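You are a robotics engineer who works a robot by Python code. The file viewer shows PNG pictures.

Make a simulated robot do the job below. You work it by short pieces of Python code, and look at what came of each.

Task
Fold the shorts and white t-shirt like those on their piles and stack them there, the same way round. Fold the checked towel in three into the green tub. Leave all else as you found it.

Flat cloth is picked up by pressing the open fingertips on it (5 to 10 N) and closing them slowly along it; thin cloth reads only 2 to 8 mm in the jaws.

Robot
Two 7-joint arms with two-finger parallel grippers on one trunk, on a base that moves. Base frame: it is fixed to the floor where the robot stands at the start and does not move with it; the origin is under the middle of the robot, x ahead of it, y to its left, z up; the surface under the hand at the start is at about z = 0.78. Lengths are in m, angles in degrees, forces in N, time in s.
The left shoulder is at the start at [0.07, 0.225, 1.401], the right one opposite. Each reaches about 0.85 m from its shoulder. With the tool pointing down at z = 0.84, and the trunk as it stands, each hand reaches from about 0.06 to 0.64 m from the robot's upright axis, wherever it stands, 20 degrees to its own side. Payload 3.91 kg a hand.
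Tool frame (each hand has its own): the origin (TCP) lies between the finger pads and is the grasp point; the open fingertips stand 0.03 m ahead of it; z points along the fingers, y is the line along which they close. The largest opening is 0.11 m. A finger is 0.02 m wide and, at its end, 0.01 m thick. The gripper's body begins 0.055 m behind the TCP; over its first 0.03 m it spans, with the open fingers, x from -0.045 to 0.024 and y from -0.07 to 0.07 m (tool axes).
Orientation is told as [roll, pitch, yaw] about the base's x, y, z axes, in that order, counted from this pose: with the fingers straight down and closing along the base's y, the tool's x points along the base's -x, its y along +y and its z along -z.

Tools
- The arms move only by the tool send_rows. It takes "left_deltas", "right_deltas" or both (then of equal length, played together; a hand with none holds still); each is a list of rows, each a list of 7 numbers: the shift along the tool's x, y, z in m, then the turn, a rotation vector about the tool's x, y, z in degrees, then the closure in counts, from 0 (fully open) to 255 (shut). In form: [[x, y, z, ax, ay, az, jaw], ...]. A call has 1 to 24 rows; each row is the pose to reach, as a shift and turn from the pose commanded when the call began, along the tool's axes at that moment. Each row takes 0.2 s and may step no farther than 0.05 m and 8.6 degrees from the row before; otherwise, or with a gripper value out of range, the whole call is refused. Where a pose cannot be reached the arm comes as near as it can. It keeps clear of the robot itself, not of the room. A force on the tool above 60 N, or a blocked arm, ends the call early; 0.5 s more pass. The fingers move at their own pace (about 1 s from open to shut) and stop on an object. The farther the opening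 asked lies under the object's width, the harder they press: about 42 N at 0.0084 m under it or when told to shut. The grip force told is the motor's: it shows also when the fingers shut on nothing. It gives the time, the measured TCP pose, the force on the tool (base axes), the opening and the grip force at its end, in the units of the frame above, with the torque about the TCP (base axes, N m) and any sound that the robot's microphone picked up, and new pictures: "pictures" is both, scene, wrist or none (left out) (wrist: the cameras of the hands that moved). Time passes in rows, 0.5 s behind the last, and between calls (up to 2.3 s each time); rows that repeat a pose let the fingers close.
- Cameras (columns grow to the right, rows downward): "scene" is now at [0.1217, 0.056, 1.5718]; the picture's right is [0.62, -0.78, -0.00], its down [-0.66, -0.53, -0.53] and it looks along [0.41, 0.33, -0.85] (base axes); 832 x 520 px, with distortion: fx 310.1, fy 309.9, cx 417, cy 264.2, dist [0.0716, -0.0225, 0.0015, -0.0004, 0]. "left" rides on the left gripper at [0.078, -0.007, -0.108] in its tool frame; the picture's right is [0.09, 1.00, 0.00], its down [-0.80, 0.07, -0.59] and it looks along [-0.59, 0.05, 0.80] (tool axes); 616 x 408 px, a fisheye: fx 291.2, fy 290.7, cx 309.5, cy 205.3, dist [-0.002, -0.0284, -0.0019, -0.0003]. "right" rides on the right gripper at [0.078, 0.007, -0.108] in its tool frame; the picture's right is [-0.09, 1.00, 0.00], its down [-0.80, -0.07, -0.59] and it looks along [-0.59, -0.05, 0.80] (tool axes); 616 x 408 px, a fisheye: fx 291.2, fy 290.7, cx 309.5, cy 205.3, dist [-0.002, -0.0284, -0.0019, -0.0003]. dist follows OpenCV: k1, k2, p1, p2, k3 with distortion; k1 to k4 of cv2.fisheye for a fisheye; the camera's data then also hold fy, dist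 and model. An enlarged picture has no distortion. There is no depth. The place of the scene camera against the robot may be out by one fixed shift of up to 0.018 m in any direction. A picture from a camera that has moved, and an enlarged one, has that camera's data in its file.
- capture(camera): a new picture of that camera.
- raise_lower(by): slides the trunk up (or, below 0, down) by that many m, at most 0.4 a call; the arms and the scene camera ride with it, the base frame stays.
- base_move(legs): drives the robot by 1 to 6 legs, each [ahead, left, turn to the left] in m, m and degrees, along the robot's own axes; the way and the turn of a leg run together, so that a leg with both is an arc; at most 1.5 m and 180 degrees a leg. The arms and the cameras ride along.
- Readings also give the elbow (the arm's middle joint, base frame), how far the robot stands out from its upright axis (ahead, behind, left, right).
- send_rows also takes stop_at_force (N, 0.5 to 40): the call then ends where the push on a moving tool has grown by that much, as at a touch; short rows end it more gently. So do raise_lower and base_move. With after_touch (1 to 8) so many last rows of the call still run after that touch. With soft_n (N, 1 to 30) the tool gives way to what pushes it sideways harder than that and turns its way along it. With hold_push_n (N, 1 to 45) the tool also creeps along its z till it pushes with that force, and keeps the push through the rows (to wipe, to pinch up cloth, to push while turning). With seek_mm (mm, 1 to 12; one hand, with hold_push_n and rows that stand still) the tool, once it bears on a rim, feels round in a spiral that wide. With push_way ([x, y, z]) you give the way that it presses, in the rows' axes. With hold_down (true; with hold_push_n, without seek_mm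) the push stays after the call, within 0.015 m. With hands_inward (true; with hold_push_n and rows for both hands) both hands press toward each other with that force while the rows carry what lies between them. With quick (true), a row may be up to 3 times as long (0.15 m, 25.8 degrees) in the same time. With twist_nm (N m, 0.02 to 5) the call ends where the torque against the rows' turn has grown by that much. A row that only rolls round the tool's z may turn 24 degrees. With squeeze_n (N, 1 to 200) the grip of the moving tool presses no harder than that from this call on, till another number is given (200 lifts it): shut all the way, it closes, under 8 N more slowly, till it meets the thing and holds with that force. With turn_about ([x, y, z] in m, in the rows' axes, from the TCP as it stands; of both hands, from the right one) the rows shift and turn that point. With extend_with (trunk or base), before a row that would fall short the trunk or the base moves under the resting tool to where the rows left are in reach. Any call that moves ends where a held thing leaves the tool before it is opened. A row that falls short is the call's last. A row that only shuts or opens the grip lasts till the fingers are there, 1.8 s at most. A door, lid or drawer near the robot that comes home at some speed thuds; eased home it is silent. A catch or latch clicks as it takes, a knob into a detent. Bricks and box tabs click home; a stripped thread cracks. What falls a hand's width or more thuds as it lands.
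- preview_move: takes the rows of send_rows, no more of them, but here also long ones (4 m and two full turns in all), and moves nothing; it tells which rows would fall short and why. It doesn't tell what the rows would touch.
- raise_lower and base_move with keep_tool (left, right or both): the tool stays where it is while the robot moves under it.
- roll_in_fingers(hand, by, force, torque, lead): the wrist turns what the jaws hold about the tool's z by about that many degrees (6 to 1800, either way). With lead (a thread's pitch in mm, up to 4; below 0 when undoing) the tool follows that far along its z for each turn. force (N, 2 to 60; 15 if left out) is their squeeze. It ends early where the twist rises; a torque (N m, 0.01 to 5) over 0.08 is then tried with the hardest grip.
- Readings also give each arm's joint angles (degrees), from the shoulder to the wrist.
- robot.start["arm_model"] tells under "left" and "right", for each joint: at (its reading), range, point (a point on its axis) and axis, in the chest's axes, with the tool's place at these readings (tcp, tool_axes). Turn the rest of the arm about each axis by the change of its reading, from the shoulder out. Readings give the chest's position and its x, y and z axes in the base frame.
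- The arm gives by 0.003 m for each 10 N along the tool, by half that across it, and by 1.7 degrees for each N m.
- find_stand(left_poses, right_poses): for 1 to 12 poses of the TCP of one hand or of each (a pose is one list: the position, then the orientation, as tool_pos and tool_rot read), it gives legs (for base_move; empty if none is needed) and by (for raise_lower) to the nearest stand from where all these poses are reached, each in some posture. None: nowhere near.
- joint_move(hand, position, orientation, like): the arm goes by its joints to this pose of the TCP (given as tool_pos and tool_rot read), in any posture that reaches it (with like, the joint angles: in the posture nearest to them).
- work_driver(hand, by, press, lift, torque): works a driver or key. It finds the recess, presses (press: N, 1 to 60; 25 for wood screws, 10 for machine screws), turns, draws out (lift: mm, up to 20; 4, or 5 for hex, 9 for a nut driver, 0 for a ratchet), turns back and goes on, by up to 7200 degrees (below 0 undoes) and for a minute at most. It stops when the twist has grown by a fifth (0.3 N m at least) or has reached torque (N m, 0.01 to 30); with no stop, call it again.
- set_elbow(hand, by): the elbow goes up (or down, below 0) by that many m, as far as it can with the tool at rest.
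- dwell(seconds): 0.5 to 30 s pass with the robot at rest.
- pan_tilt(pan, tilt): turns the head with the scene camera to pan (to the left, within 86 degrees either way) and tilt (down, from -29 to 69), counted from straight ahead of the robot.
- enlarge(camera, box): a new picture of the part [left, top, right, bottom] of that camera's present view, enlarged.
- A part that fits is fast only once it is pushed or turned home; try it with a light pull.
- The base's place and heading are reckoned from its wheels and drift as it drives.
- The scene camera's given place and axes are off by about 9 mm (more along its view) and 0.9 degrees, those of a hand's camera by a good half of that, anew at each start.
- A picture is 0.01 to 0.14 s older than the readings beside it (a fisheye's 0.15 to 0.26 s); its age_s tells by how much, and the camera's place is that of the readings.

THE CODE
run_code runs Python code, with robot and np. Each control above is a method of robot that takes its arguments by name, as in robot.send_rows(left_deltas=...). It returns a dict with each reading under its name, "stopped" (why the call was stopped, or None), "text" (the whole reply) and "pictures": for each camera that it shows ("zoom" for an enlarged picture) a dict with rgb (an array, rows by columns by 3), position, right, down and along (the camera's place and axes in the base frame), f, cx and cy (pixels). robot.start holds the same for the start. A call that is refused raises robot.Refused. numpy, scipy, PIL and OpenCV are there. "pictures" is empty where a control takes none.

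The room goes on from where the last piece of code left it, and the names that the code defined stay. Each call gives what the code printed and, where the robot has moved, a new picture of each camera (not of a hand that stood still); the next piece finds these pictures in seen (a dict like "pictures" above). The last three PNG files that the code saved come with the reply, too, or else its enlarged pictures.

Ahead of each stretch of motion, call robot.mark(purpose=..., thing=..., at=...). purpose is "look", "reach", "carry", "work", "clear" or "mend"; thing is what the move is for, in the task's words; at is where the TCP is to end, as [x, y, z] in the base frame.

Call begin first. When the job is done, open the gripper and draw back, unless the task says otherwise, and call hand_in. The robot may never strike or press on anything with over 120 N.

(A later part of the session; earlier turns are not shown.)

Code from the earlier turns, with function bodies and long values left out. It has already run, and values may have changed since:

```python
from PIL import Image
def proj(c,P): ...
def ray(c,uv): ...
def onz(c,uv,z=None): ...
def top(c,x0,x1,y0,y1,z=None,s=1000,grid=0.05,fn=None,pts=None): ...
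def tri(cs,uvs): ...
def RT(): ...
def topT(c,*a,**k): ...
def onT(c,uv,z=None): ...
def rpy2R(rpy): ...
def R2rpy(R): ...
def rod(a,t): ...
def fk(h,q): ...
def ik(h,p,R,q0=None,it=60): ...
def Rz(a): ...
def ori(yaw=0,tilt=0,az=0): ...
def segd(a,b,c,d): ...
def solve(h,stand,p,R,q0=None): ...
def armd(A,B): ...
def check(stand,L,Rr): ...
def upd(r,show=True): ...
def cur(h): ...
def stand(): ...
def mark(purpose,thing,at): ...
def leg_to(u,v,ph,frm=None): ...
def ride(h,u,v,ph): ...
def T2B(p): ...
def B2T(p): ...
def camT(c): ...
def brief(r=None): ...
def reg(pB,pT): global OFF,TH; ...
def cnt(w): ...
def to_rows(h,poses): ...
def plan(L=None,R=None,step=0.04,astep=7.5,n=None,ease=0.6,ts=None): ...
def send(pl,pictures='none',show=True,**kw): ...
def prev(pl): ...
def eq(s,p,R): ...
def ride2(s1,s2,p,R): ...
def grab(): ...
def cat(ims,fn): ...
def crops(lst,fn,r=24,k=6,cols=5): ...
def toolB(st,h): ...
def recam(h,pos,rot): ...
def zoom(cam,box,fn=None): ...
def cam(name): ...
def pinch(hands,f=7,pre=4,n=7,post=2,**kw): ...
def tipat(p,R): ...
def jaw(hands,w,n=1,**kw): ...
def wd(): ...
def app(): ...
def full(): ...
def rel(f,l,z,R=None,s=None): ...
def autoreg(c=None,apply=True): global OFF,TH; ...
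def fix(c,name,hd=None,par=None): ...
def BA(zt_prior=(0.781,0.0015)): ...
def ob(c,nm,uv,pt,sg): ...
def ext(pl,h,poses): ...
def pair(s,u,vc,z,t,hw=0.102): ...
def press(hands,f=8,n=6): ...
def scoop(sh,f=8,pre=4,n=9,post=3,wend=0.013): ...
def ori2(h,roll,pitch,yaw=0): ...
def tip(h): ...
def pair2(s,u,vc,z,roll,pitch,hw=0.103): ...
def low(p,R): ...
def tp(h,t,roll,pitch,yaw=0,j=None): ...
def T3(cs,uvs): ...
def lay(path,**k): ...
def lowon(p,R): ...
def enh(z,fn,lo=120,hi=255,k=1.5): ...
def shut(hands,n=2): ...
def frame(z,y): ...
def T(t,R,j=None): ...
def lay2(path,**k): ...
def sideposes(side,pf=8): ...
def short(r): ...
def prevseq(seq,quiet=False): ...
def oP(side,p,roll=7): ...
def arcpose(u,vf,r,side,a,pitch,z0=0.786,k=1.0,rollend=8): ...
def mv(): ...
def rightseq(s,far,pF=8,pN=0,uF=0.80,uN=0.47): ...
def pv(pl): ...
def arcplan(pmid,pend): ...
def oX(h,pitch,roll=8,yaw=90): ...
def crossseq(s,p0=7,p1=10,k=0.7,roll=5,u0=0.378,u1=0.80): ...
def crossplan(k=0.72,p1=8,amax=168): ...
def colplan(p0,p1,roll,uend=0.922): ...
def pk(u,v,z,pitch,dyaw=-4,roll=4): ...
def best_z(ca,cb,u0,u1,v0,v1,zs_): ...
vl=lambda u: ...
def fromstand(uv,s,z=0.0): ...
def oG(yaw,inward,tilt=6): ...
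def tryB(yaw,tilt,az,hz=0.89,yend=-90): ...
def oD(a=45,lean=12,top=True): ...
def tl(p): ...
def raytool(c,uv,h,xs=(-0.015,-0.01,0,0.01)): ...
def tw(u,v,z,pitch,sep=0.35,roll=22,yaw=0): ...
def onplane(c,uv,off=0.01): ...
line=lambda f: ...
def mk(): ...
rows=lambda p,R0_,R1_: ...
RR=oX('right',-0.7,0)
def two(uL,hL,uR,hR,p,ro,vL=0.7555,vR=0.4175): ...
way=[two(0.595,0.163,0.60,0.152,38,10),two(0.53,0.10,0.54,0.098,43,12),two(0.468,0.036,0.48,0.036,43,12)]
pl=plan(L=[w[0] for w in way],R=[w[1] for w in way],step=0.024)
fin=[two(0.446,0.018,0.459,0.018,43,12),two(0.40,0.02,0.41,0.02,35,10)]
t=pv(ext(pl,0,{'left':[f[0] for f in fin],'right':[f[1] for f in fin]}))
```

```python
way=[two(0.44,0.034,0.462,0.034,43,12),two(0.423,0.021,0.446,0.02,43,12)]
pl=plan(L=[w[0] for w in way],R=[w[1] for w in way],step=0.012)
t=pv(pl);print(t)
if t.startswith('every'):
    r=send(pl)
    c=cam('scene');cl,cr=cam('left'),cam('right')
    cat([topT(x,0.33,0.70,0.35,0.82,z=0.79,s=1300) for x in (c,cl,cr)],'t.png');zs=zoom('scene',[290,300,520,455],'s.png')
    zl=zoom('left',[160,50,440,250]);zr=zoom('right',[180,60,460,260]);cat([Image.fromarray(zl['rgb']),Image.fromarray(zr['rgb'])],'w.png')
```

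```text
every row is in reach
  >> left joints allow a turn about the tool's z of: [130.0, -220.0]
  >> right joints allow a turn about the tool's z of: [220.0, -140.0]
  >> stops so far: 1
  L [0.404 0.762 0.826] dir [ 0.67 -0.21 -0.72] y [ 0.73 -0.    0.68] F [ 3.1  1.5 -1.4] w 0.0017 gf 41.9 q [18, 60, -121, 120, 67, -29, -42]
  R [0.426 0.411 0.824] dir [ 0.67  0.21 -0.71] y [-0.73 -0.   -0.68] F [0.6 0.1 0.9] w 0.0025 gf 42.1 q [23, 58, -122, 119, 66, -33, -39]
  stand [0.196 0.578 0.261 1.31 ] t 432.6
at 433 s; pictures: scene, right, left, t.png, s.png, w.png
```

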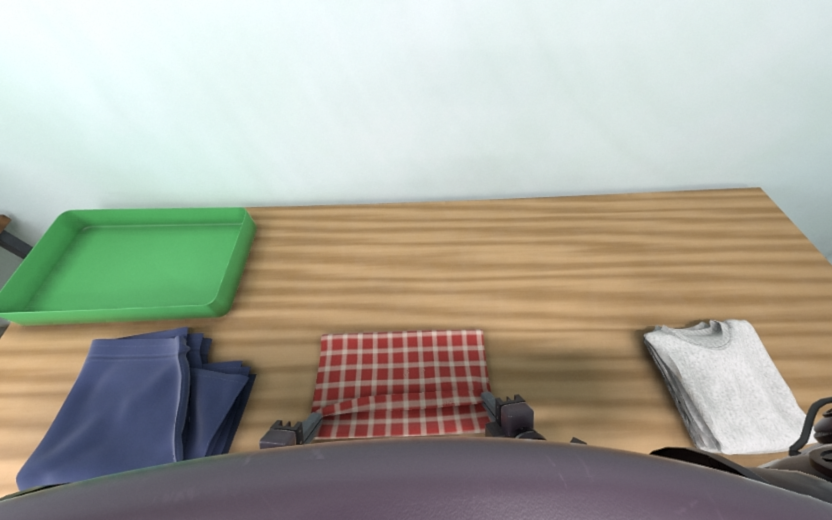

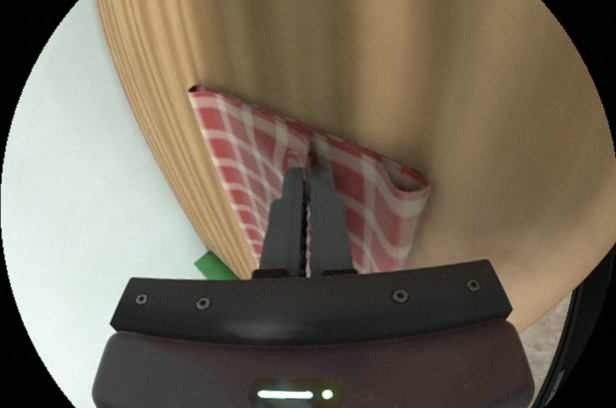

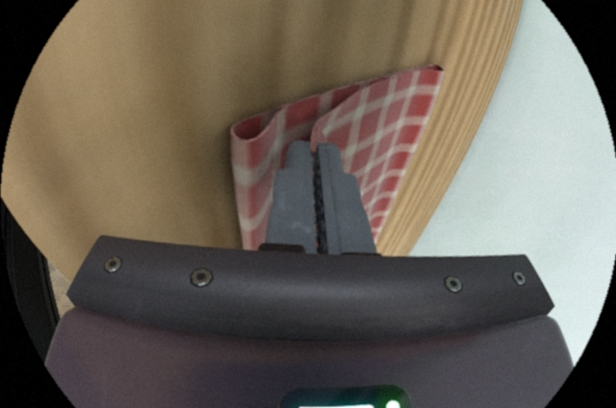

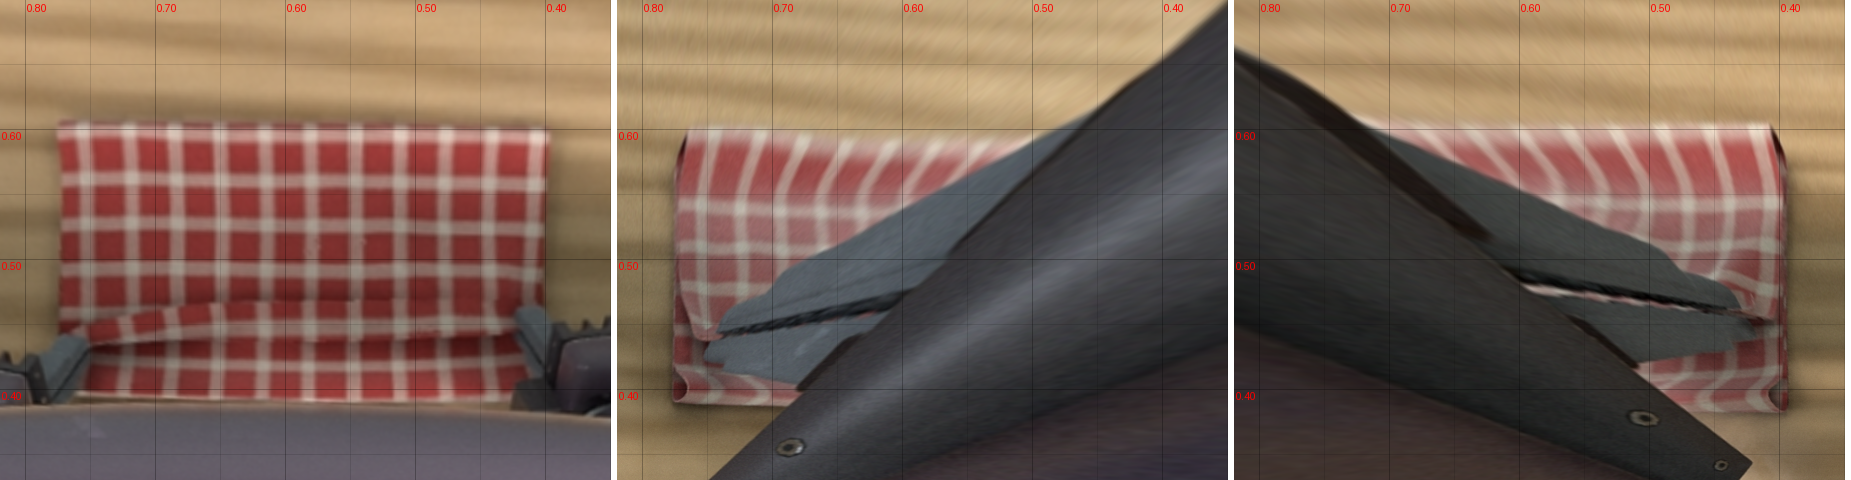

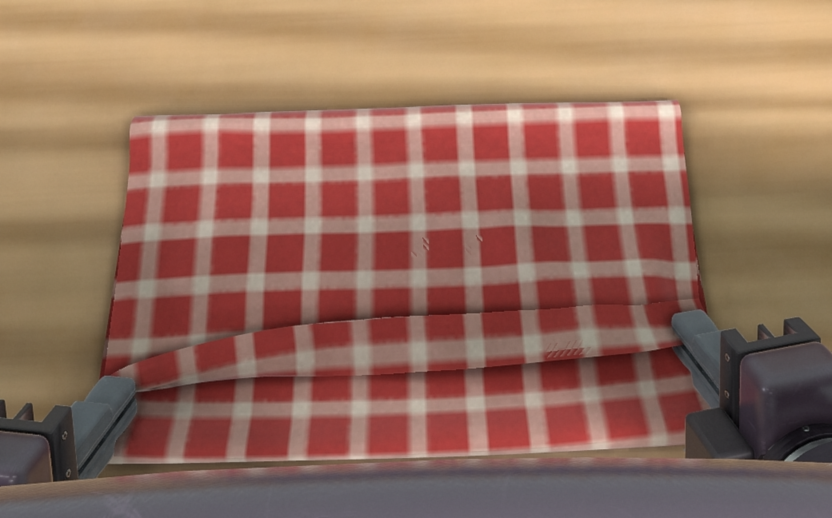

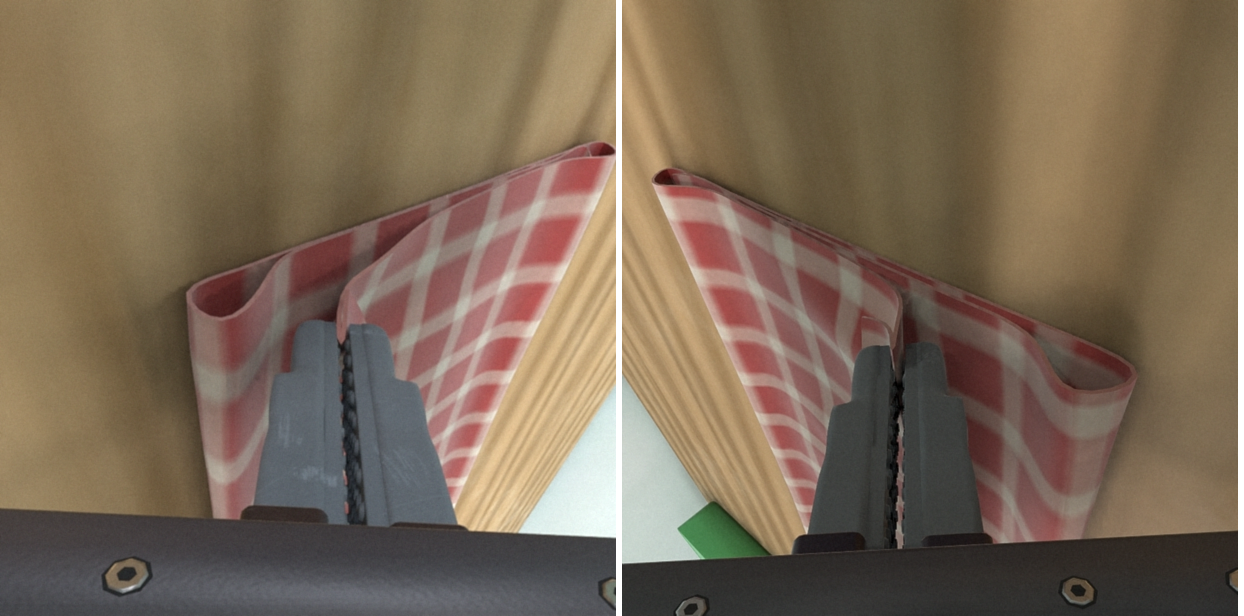

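```python
j=cnt(0.02);j2=cnt(0.062)
jaw_=[two(0.423,0.025,0.446,0.025,43,12)]
way=[two(0.402,0.03,0.42,0.029,40,11),two(0.375,0.042,0.385,0.04,33,9),two(0.385,0.075,0.385,0.075,20,6,0.75,0.422),two(0.41,0.075,0.408,0.075,10,4,0.745,0.427)]
js=[j,j,cnt(0.04),j2]
pl=plan(L=[w[0]+(jj,) for w,jj in zip(way,js)],R=[w[1]+(jj,) for w,jj in zip(way,js)],step=0.02)
pl={'left':[jaw_[0][0]+(j,)]*3+[(p+[0,0,0.002],R,min(jj,j)) for p,R,jj in pl['left']],'right':[jaw_[0][1]+(j,)]*3+[(p+[0,0,0.002],R,min(jj,j)) for p,R,jj in pl['right']]}
t=pv(pl);print(t,len(pl['left']))
if t.startswith('every'):
    mark('clear','checked towel',way[-1][1][0])
    r=send(pl)
    c=cam('scene');cl,cr=cam('left'),cam('right')
    cat([topT(x,0.33,0.70,0.35,0.82,z=0.79,s=1300) for x in (c,cl,cr)],'t.png');zs=zoom('scene',[290,300,520,455],'s.png')
    zl=zoom('left',[160,50,440,250]);zr=zoom('right',[180,60,460,260]);cat([Image.fromarray(zl['rgb']),Image.fromarray(zr['rgb'])],'w.png')
```

```text
every row is in reach 10
  >> left joints allow a turn about the tool's z of: [220.0, -200.0]
  >> right joints allow a turn about the tool's z of: [130.0, -220.0]
  >> stops so far: 1
  L [0.404 0.748 0.89 ] dir [ 0.17 -0.07 -0.98] y [0.98 0.   0.17] F [ 1.2  0.1 -2.6] w 0.0625 gf 0.0 q [-39, 30, -7, 139, -68, -71, 5]
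  R [0.402 0.425 0.89 ] dir [ 0.17  0.07 -0.98] y [-0.98  0.   -0.17] F [-0.3 -0.5 -0.1] w 0.0623 gf 0.0 q [-48, 29, -10, 141, -34, -74, -27]
  stand [0.196 0.578 0.261 1.311] t 439.2
at 439 s; pictures: scene, right, left, t.png, s.png, w.png
```

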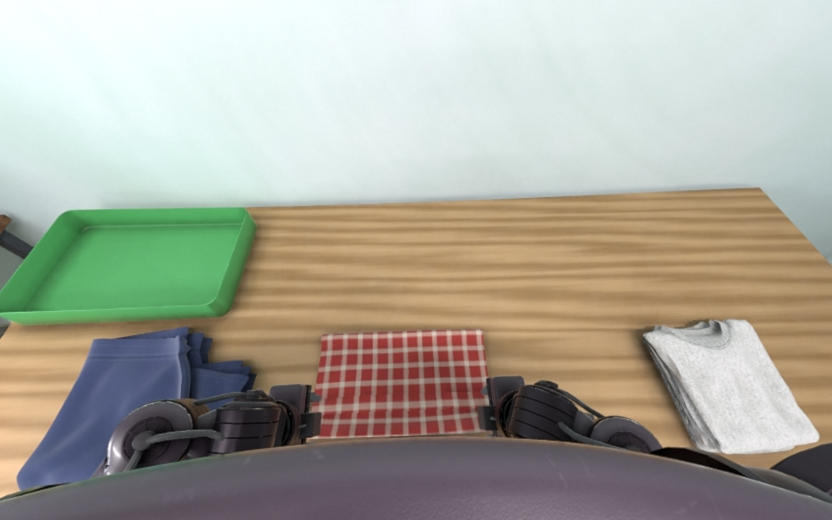

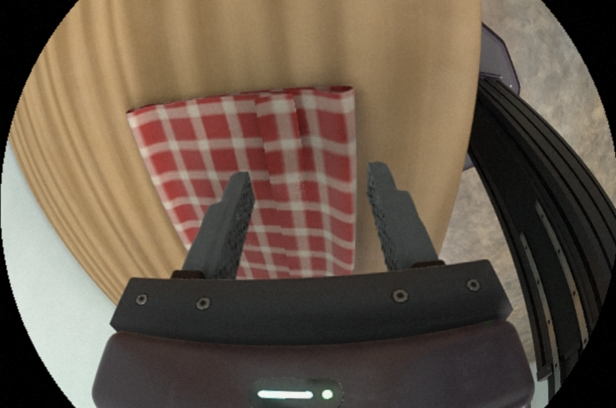

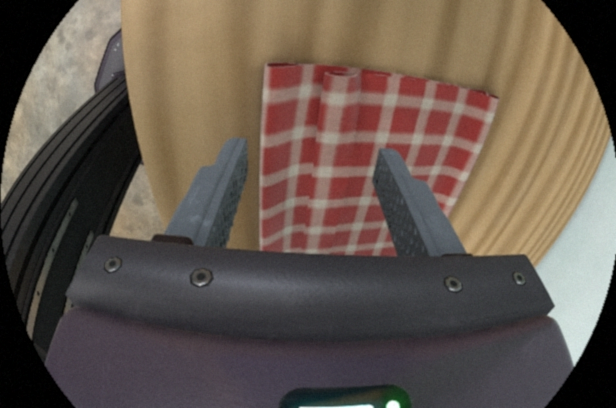

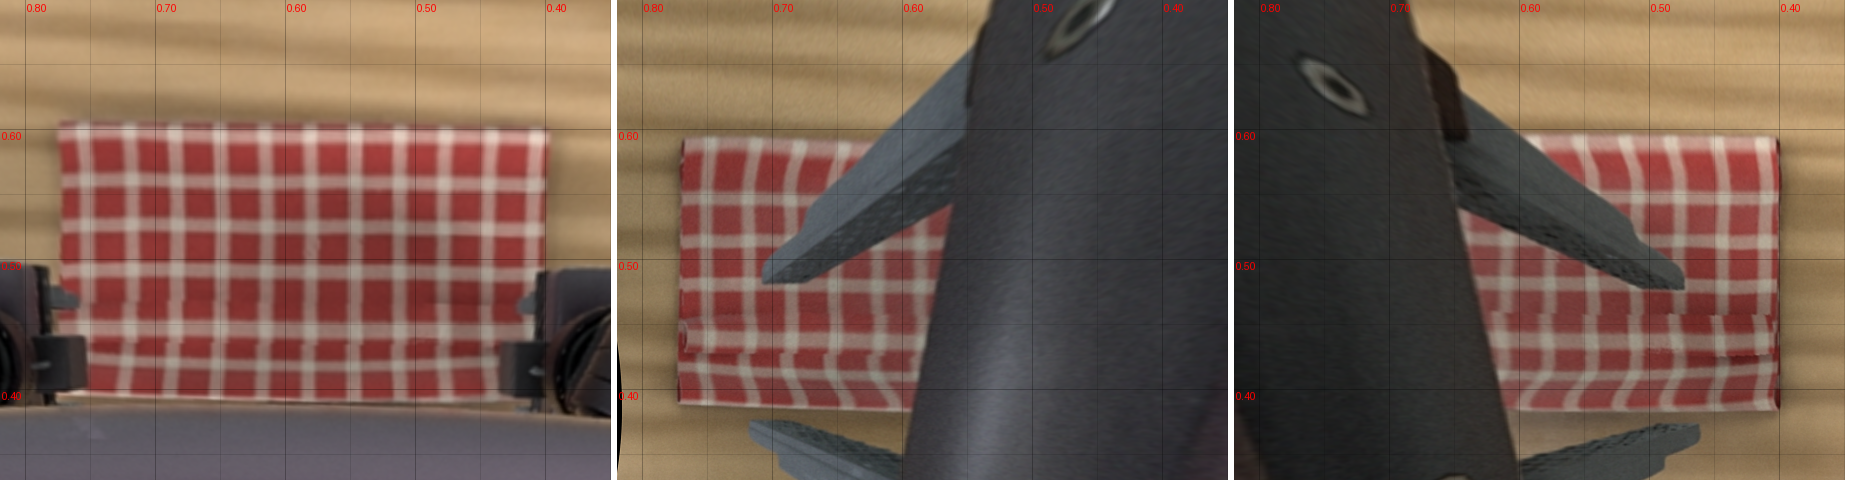

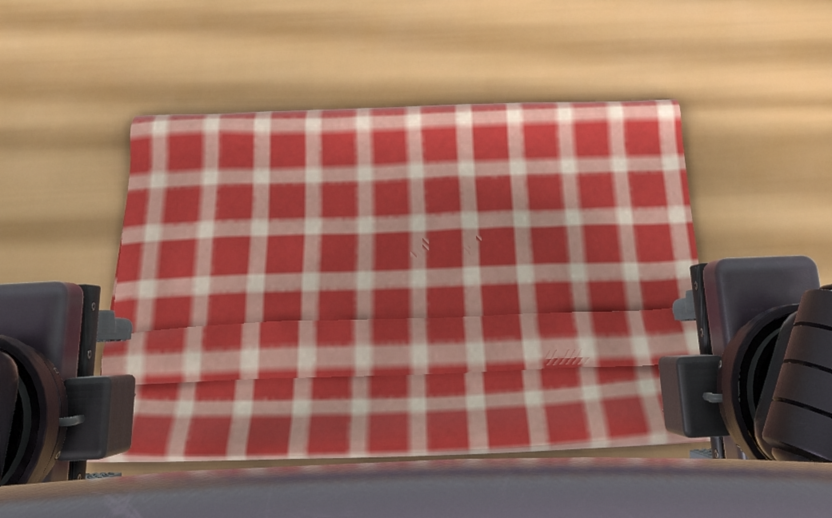

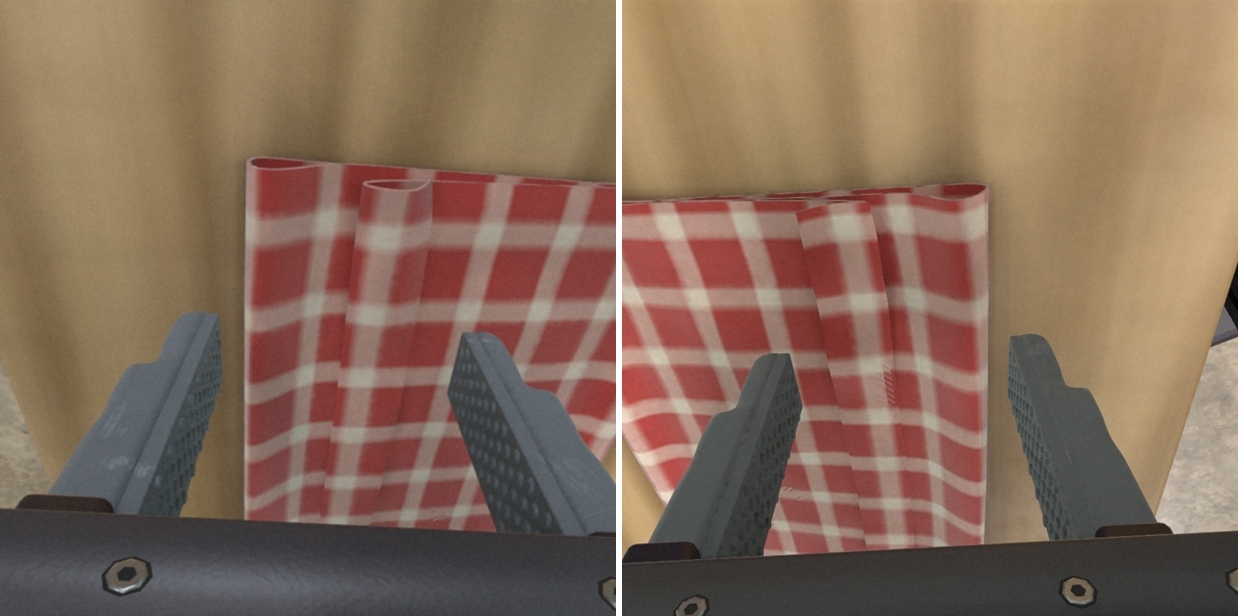

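```python
zl=zoom('left',[240,50,400,170]);zr=zoom('right',[220,70,380,190])
cat([topT(zl,0.37,0.50,0.68,0.79,z=0.789,s=5000),topT(zr,0.37,0.50,0.385,0.495,z=0.789,s=5000)],'t.png')
zs_=np.arange(0.780,0.800,0.002)
c2=zoom('scene',[300,320,420,445]);c3=zoom('scene',[400,320,520,445])
zlw=zoom('left',[330,60,470,200]);zrw=zoom('right',[150,80,290,220])
print(np.c_[zs_,best_z(zlw,c2,0.505,0.555,0.70,0.76,zs_),best_z(zrw,c3,0.50,0.55,0.41,0.46,zs_)].round(3).T)
```

```text
[[ 0.78   0.782  0.784  0.786  0.788  0.79   0.792  0.794  0.796  0.798
   0.8  ]
 [-0.159 -0.046  0.087  0.219  0.319  0.344  0.288  0.182  0.041 -0.106
  -0.233]
 [ 0.036  0.108  0.187  0.273  0.345  0.382  0.362  0.282  0.154  0.02
  -0.111]]
at 439 s; pictures: t.png
```

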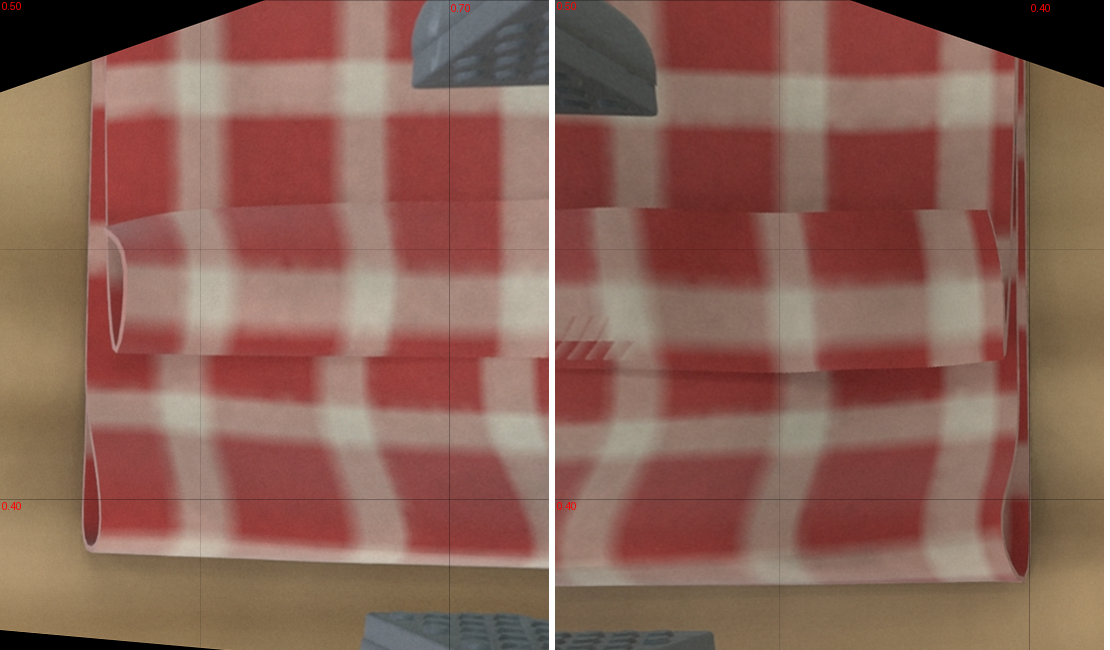

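```python
w0=0.012;vL,vR=0.742,0.428
def sp(d,z,out=0.0):
    p=np.interp(d,[0,0.02,0.062],[-3,-1.7,-0.9]);u=0.4615-d/2
    return T([u,vL+out,z],oX('left',p,0),cnt(w0+d)),T([u,vR-out,z],oX('right',p,0),cnt(w0+d))
a,b=sp(0,0.82),sp(0,0.795)
pl=plan(L=[a[0],b[0]],R=[a[1],b[1]],step=0.02)
ds=np.linspace(0,0.062,11)[1:]
t=pv({'left':pl['left']+[sp(d,0.785)[0] for d in ds],'right':pl['right']+[sp(d,0.785)[1] for d in ds]});print(t)
if t.startswith('every'):
    mark('mend','checked towel',sp(0.062,0.785)[1][0])
    r=send(pl,show=False)
    if not r['stopped']:
        r=press(['left','right'],f=5.5,n=7)
        print(tip('left').round(4),tip('right').round(4))
        zl=zoom('left',[200,50,420,230]);zr=zoom('right',[200,70,420,250]);cat([Image.fromarray(zl['rgb']),Image.fromarray(zr['rgb'])],'w.png')
```

```text
every row is in reach
  >> left joints allow a turn about the tool's z of: [150.0, -300.0]
  >> right joints allow a turn about the tool's z of: [290.0, -90.0]
  >> stops so far: 1
  L [0.463 0.742 0.814] dir [-0.05  0.   -1.  ] y [ 1.   -0.   -0.05] F [-0.7 -0.8  6. ] w 0.0116 gf 0.1 q [-28, 0, -2, 115, -52, -91, -37]
  R [0.464 0.428 0.82 ] dir [-0.05  0.   -1.  ] y [-1.    0.    0.05] F [-1.  -1.5  2. ] w 0.0125 gf 0.1 q [-30, 1, -4, 118, -39, -92, -46]
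  stand [0.196 0.578 0.261 1.311] t 443.3
[0.4618 0.7419 0.7837] [0.4623 0.4278 0.7904]
at 443 s; pictures: scene, right, left, w.png
```

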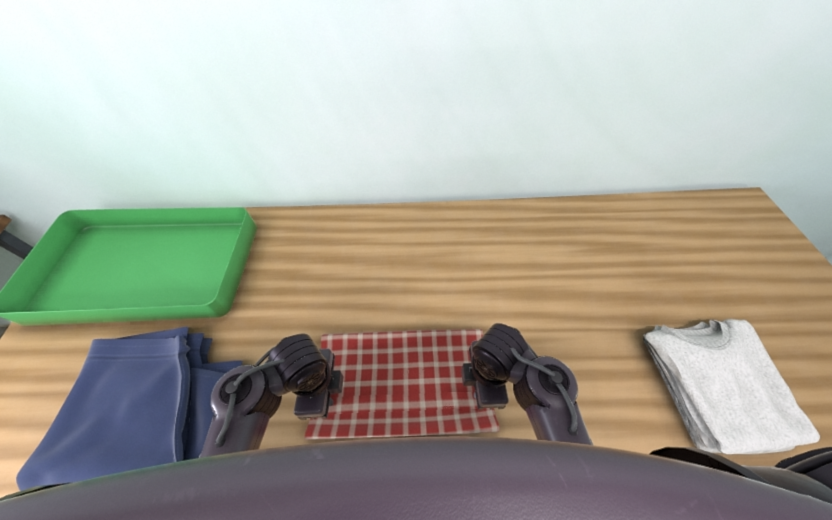

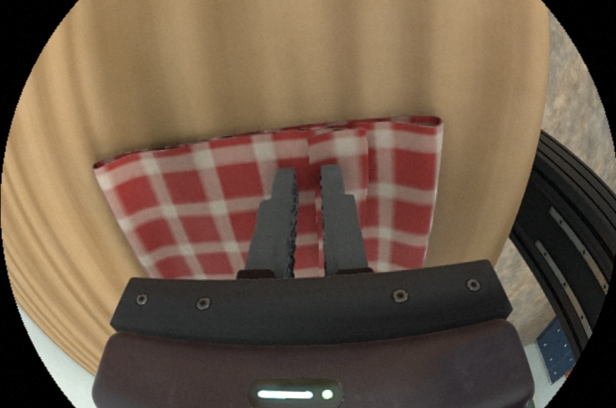

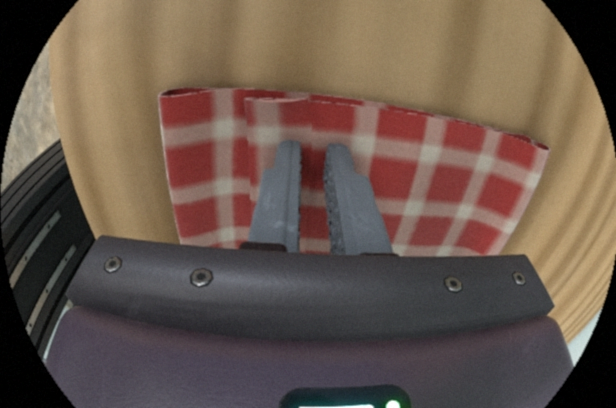

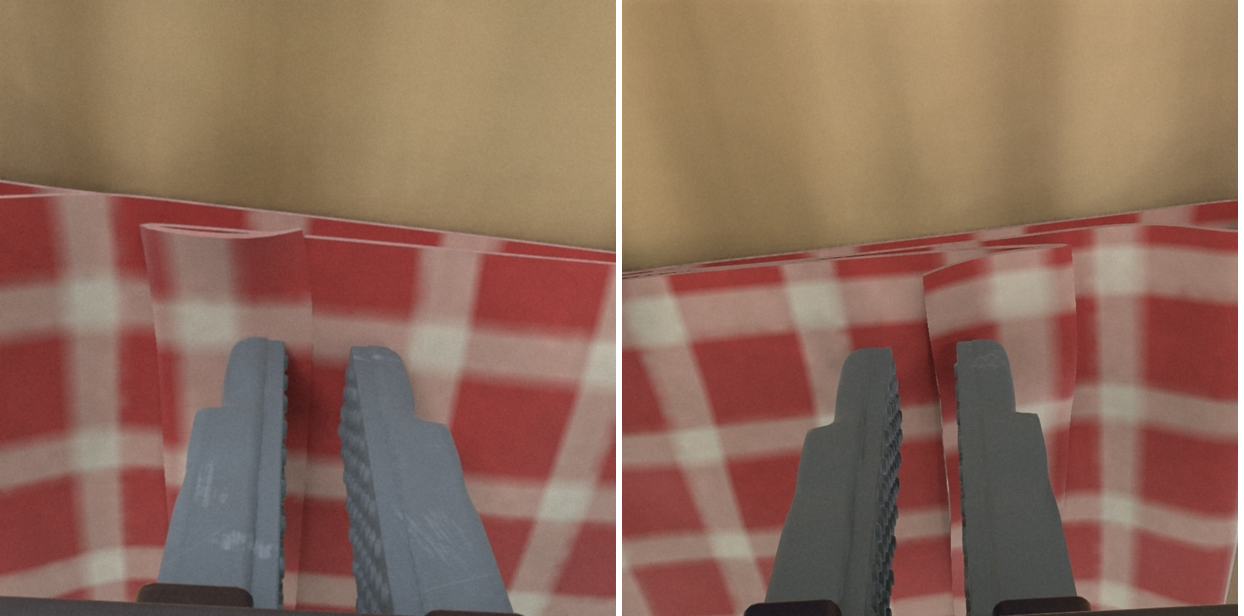

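```python
zL=tip('left')[2]+0.0004;zR=0.7824
L=[sp(0,zL)[0]]*3;R=[sp(0,0.786)[1],sp(0,zR)[1],sp(0,zR)[1]]
for d in np.linspace(0,0.060,11)[1:]:
    o=0.0015*d/0.06;L.append(sp(d,zL,o)[0]);R.append(sp(d,zR,o)[1])
L.append(L[-1]);R.append(R[-1])
for z in (0.795,0.815,0.83):
    L.append(sp(0.060,z,0.0015)[0]);R.append(sp(0.060,z,0.0015)[1])
r=send({'left':L,'right':R})
c=cam('scene');cl,cr=cam('left'),cam('right')
cat([topT(x,0.33,0.70,0.35,0.82,z=0.79,s=1300) for x in (c,cl,cr)],'t.png');zs=zoom('scene',[290,300,520,455],'s.png')
zl=zoom('left',[160,50,440,250]);zr=zoom('right',[180,60,460,260]);cat([Image.fromarray(zl['rgb']),Image.fromarray(zr['rgb'])],'w.png')
```

```text
>> left joints allow a turn about the tool's z of: [20.0, -280.0]
  >> right joints allow a turn about the tool's z of: [280.0, -70.0]
  >> stops so far: 1
  L [0.432 0.744 0.858] dir [-0.02 -0.   -1.  ] y [ 1.    0.   -0.02] F [ 0.9 -0.2 -0.9] w 0.0718 gf 0.0 q [-37, -4, 1, 128, -53, -94, -40]
  R [0.432 0.426 0.86 ] dir [-0.02  0.   -1.  ] y [-1.    0.    0.02] F [-0.8 -0.4 -0.5] w 0.0722 gf 0.1 q [-38, 1, -4, 129, -40, -92, -46]
  stand [0.196 0.578 0.261 1.31 ] t 447.3
at 447 s; pictures: scene, right, left, t.png, s.png, w.png
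```

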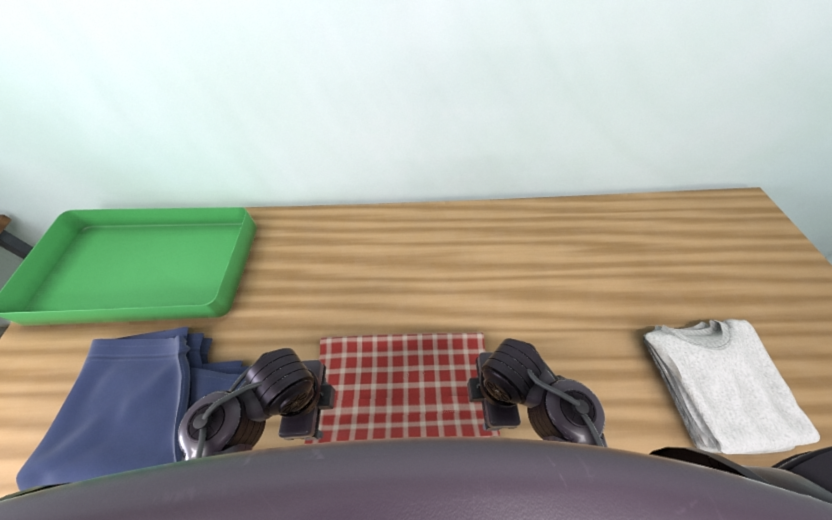

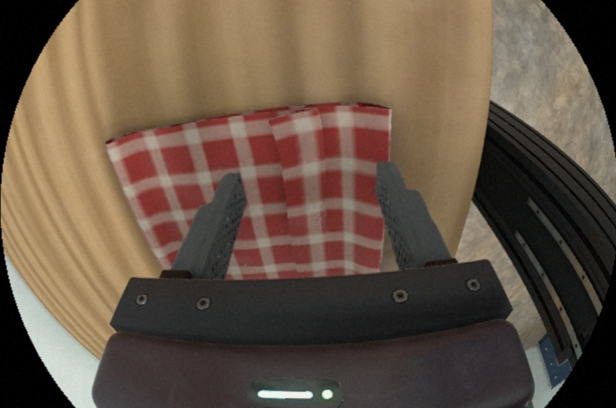

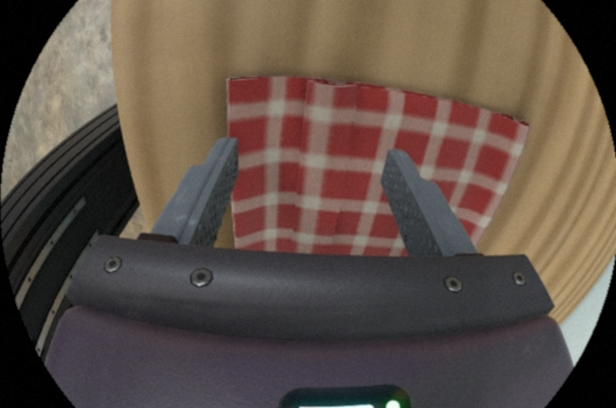

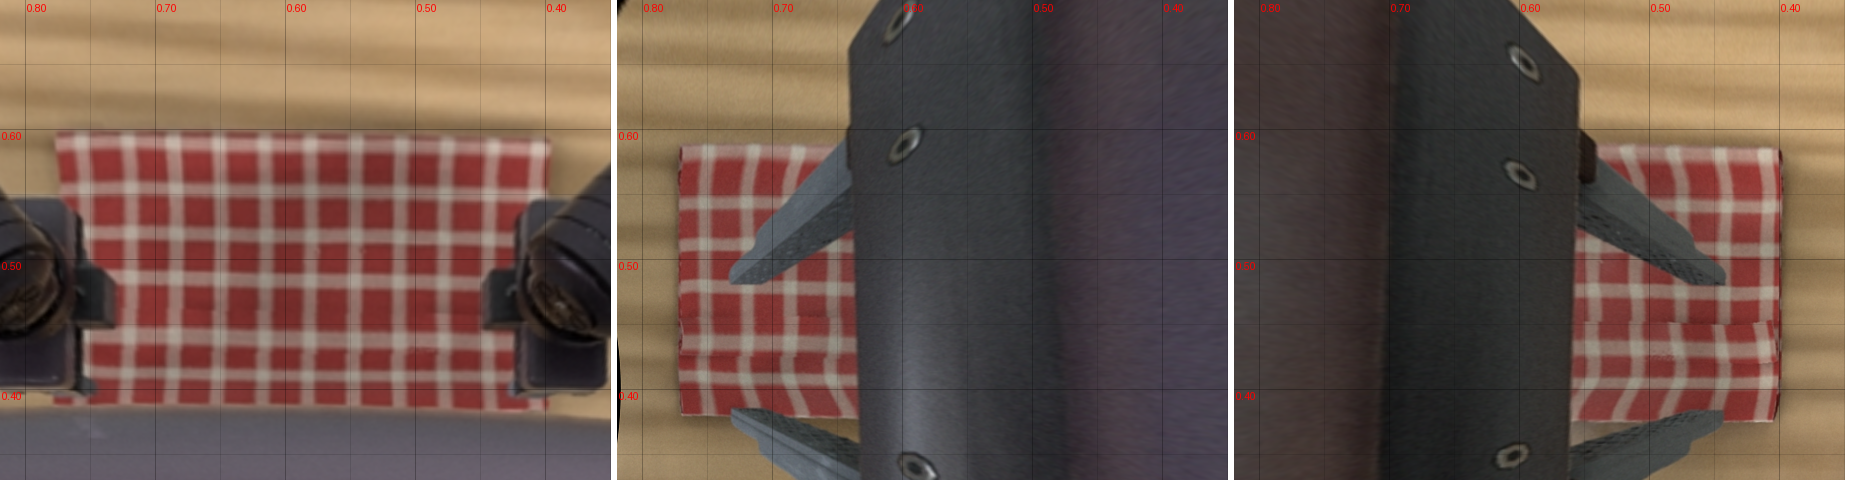

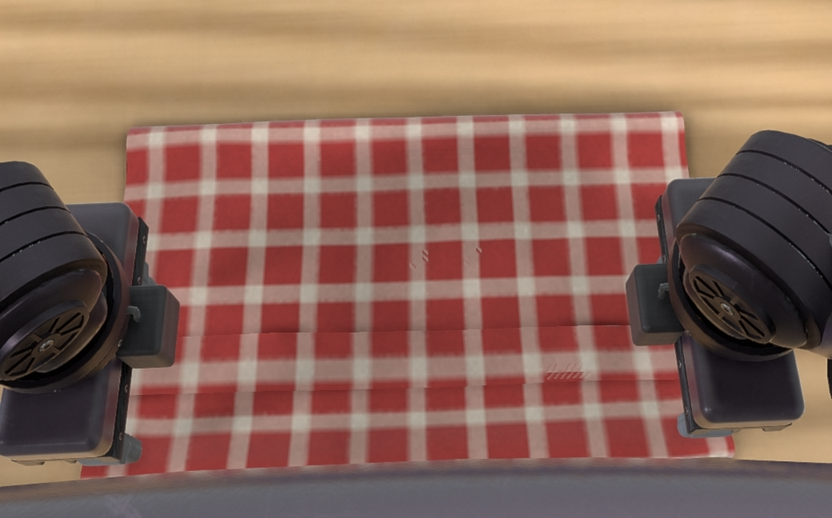

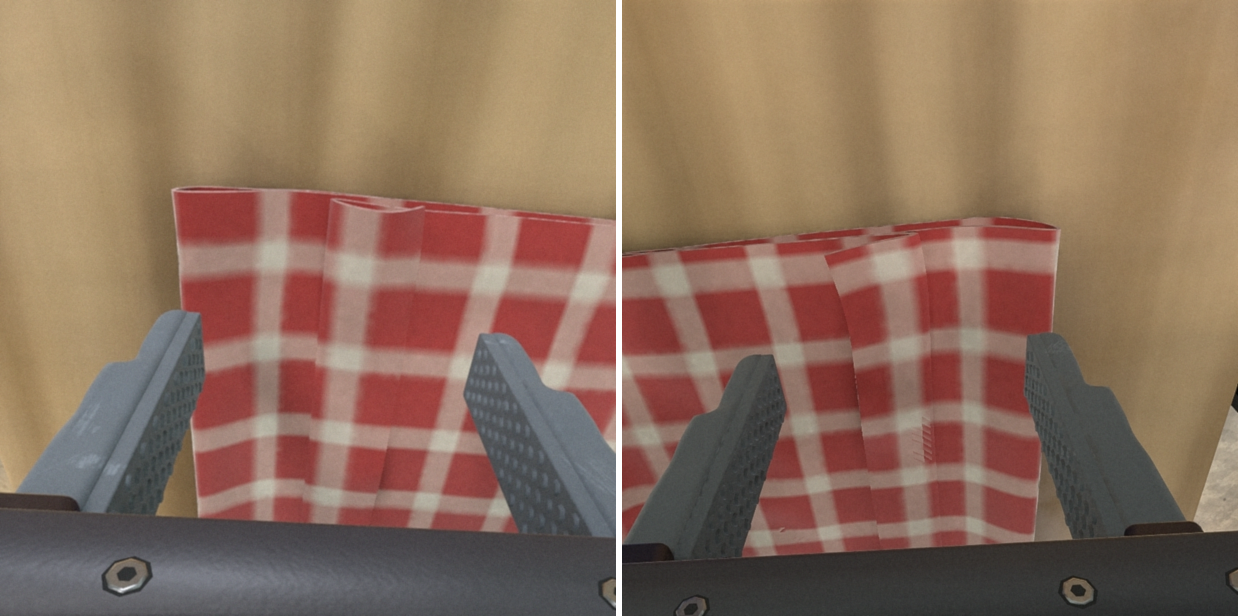

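```python
def plough(h,u,v,z,p=-14,w=0.072):
    R=oX(h,p,0);y=R[:,1]*np.sign(R[0,1])
    return T(np.array([u,v,z])-y*w/2,R,cnt(w))
path=[(0.474,0.80),(0.470,0.7882),(0.445,0.7882),(0.425,0.789),(0.405,0.7905),(0.385,0.793),(0.38,0.82)]
pl=plan(L=[plough('left',u,0.735,z) for u,z in path],R=[plough('right',u-0.002,0.432,z) for u,z in path],ts=[3,2,3,2,2,2,2],n=16,ease=0.1)
t=pv(pl);print(t)
if t.startswith('every'):
    mark('mend','checked towel',pl['right'][-2][0])
    # first half, up to the crease
    k=10;r=send({h:v[:k] for h,v in pl.items()})
    zl=zoom('left',[160,50,440,250]);zr=zoom('right',[180,60,460,260]);cat([Image.fromarray(zl['rgb']),Image.fromarray(zr['rgb'])],'w.png')
    zs=zoom('scene',[290,300,520,455],'s.png')
    print([(tip(h)+cur(h)[1][:,1]*np.sign(cur(h)[1][0,1])*0.036).round(4) for h in ('left','right')])
```

```text
every row is in reach
  >> left joints allow a turn about the tool's z of: [60.0, -40.0]
  >> right joints allow a turn about the tool's z of: [50.0, -60.0]
  >> stops so far: 1
  L [0.396 0.735 0.827] dir [-0.24  0.   -0.97] y [ 0.97 -0.   -0.24] F [ 1.2 -0.6 -1.7] w 0.0718 gf 0.0 q [-38, 0, -8, 122, -22, -99, -62]
  R [0.394 0.432 0.826] dir [-0.24 -0.   -0.97] y [-0.97 -0.    0.24] F [0.4 0.1 1.5] w 0.0722 gf 0.1 q [-38, 0, -8, 122, -23, -99, -60]
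  stand [0.196 0.578 0.261 1.311] t 451.7
[array([0.4238, 0.7346, 0.7893]), array([0.4221, 0.4316, 0.7885])]
at 452 s; pictures: scene, right, left, w.png, s.png
```

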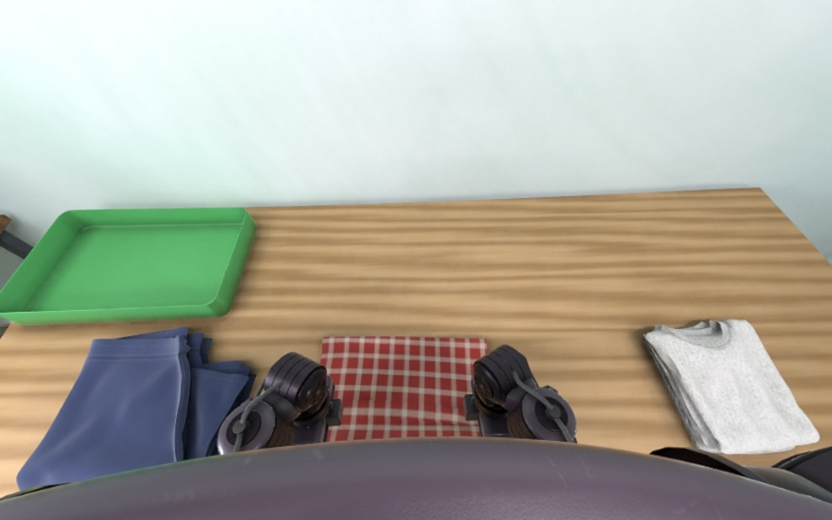

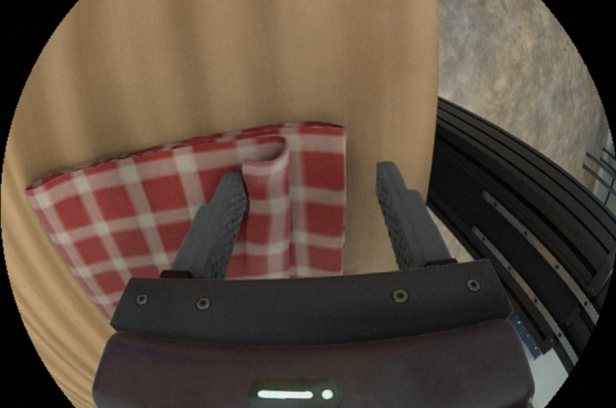

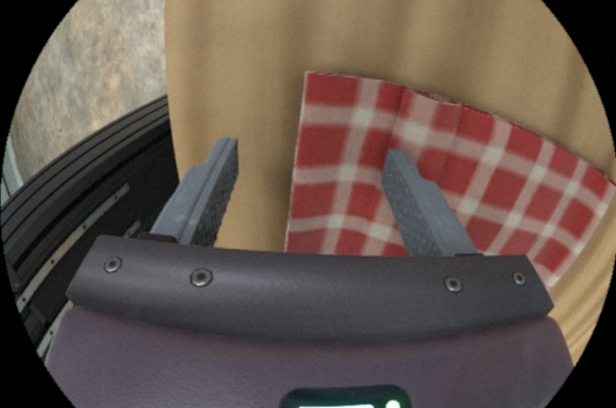

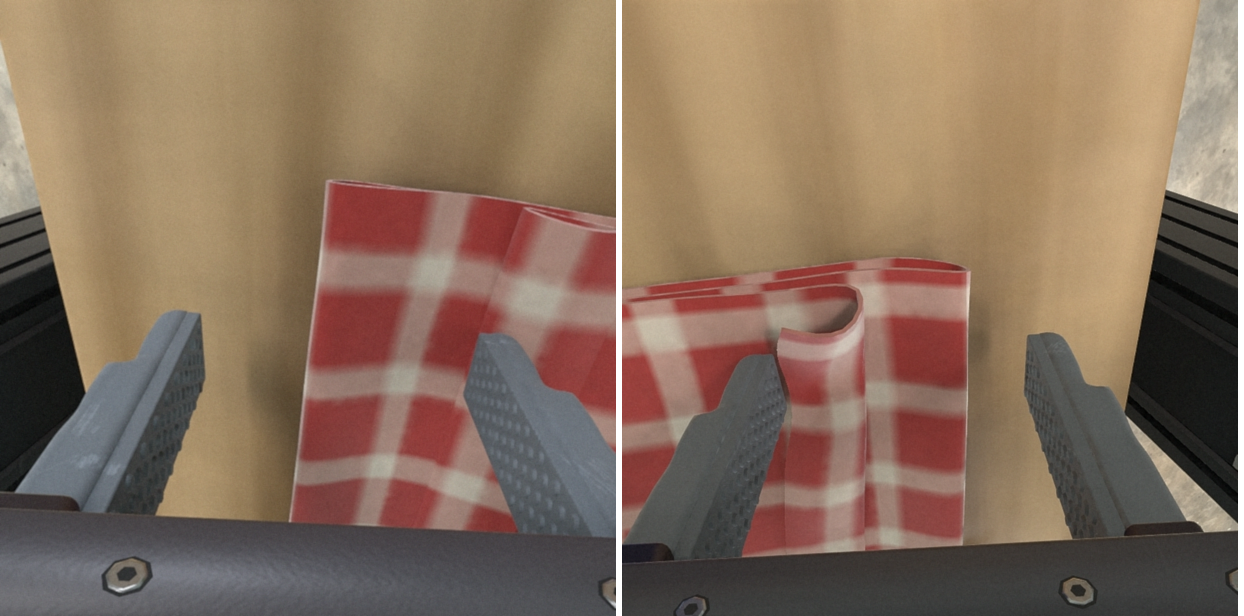

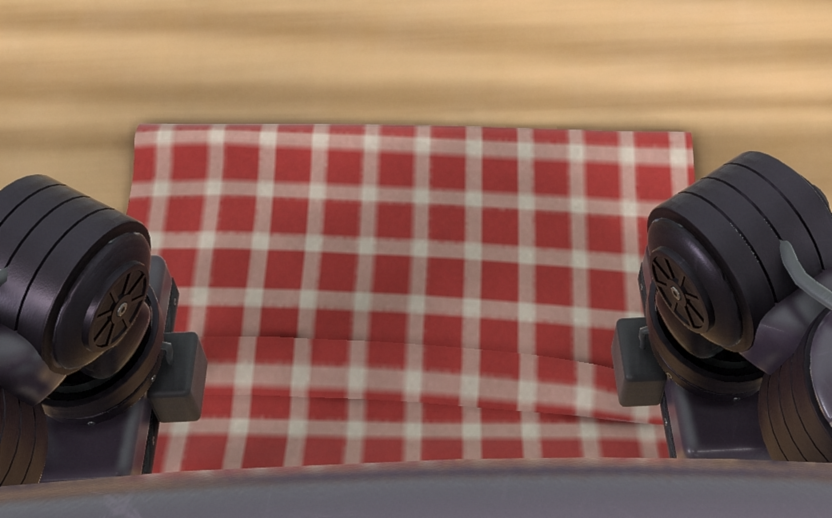

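```python
path=[(0.419,0.7925),(0.414,0.797),(0.407,0.8005),(0.400,0.802)]
r=send({'right':[plough('right',u,0.432,z) for u,z in path]})
zr=zoom('right',[180,60,400,280],'r.png');zs=zoom('scene',[380,340,520,455],'s.png')
```

```text
>> right joints allow a turn about the tool's z of: [50.0, -70.0]
  >> stops so far: 1
  L [0.396 0.735 0.827] dir [-0.24 -0.   -0.97] y [ 0.97  0.   -0.24] F [ 1.2 -0.6 -1.7] w 0.0718 gf 0.1 q [-38, 0, -8, 122, -22, -99, -62]
  R [0.372 0.432 0.84 ] dir [-0.24 -0.   -0.97] y [-0.97 -0.    0.24] F [ 0.5 -0.4  0.4] w 0.0722 gf 0.0 q [-43, 1, -9, 127, -23, -98, -59]
  stand [0.196 0.578 0.261 1.311] t 453.1
at 453 s; pictures: scene, right, r.png, s.png
```

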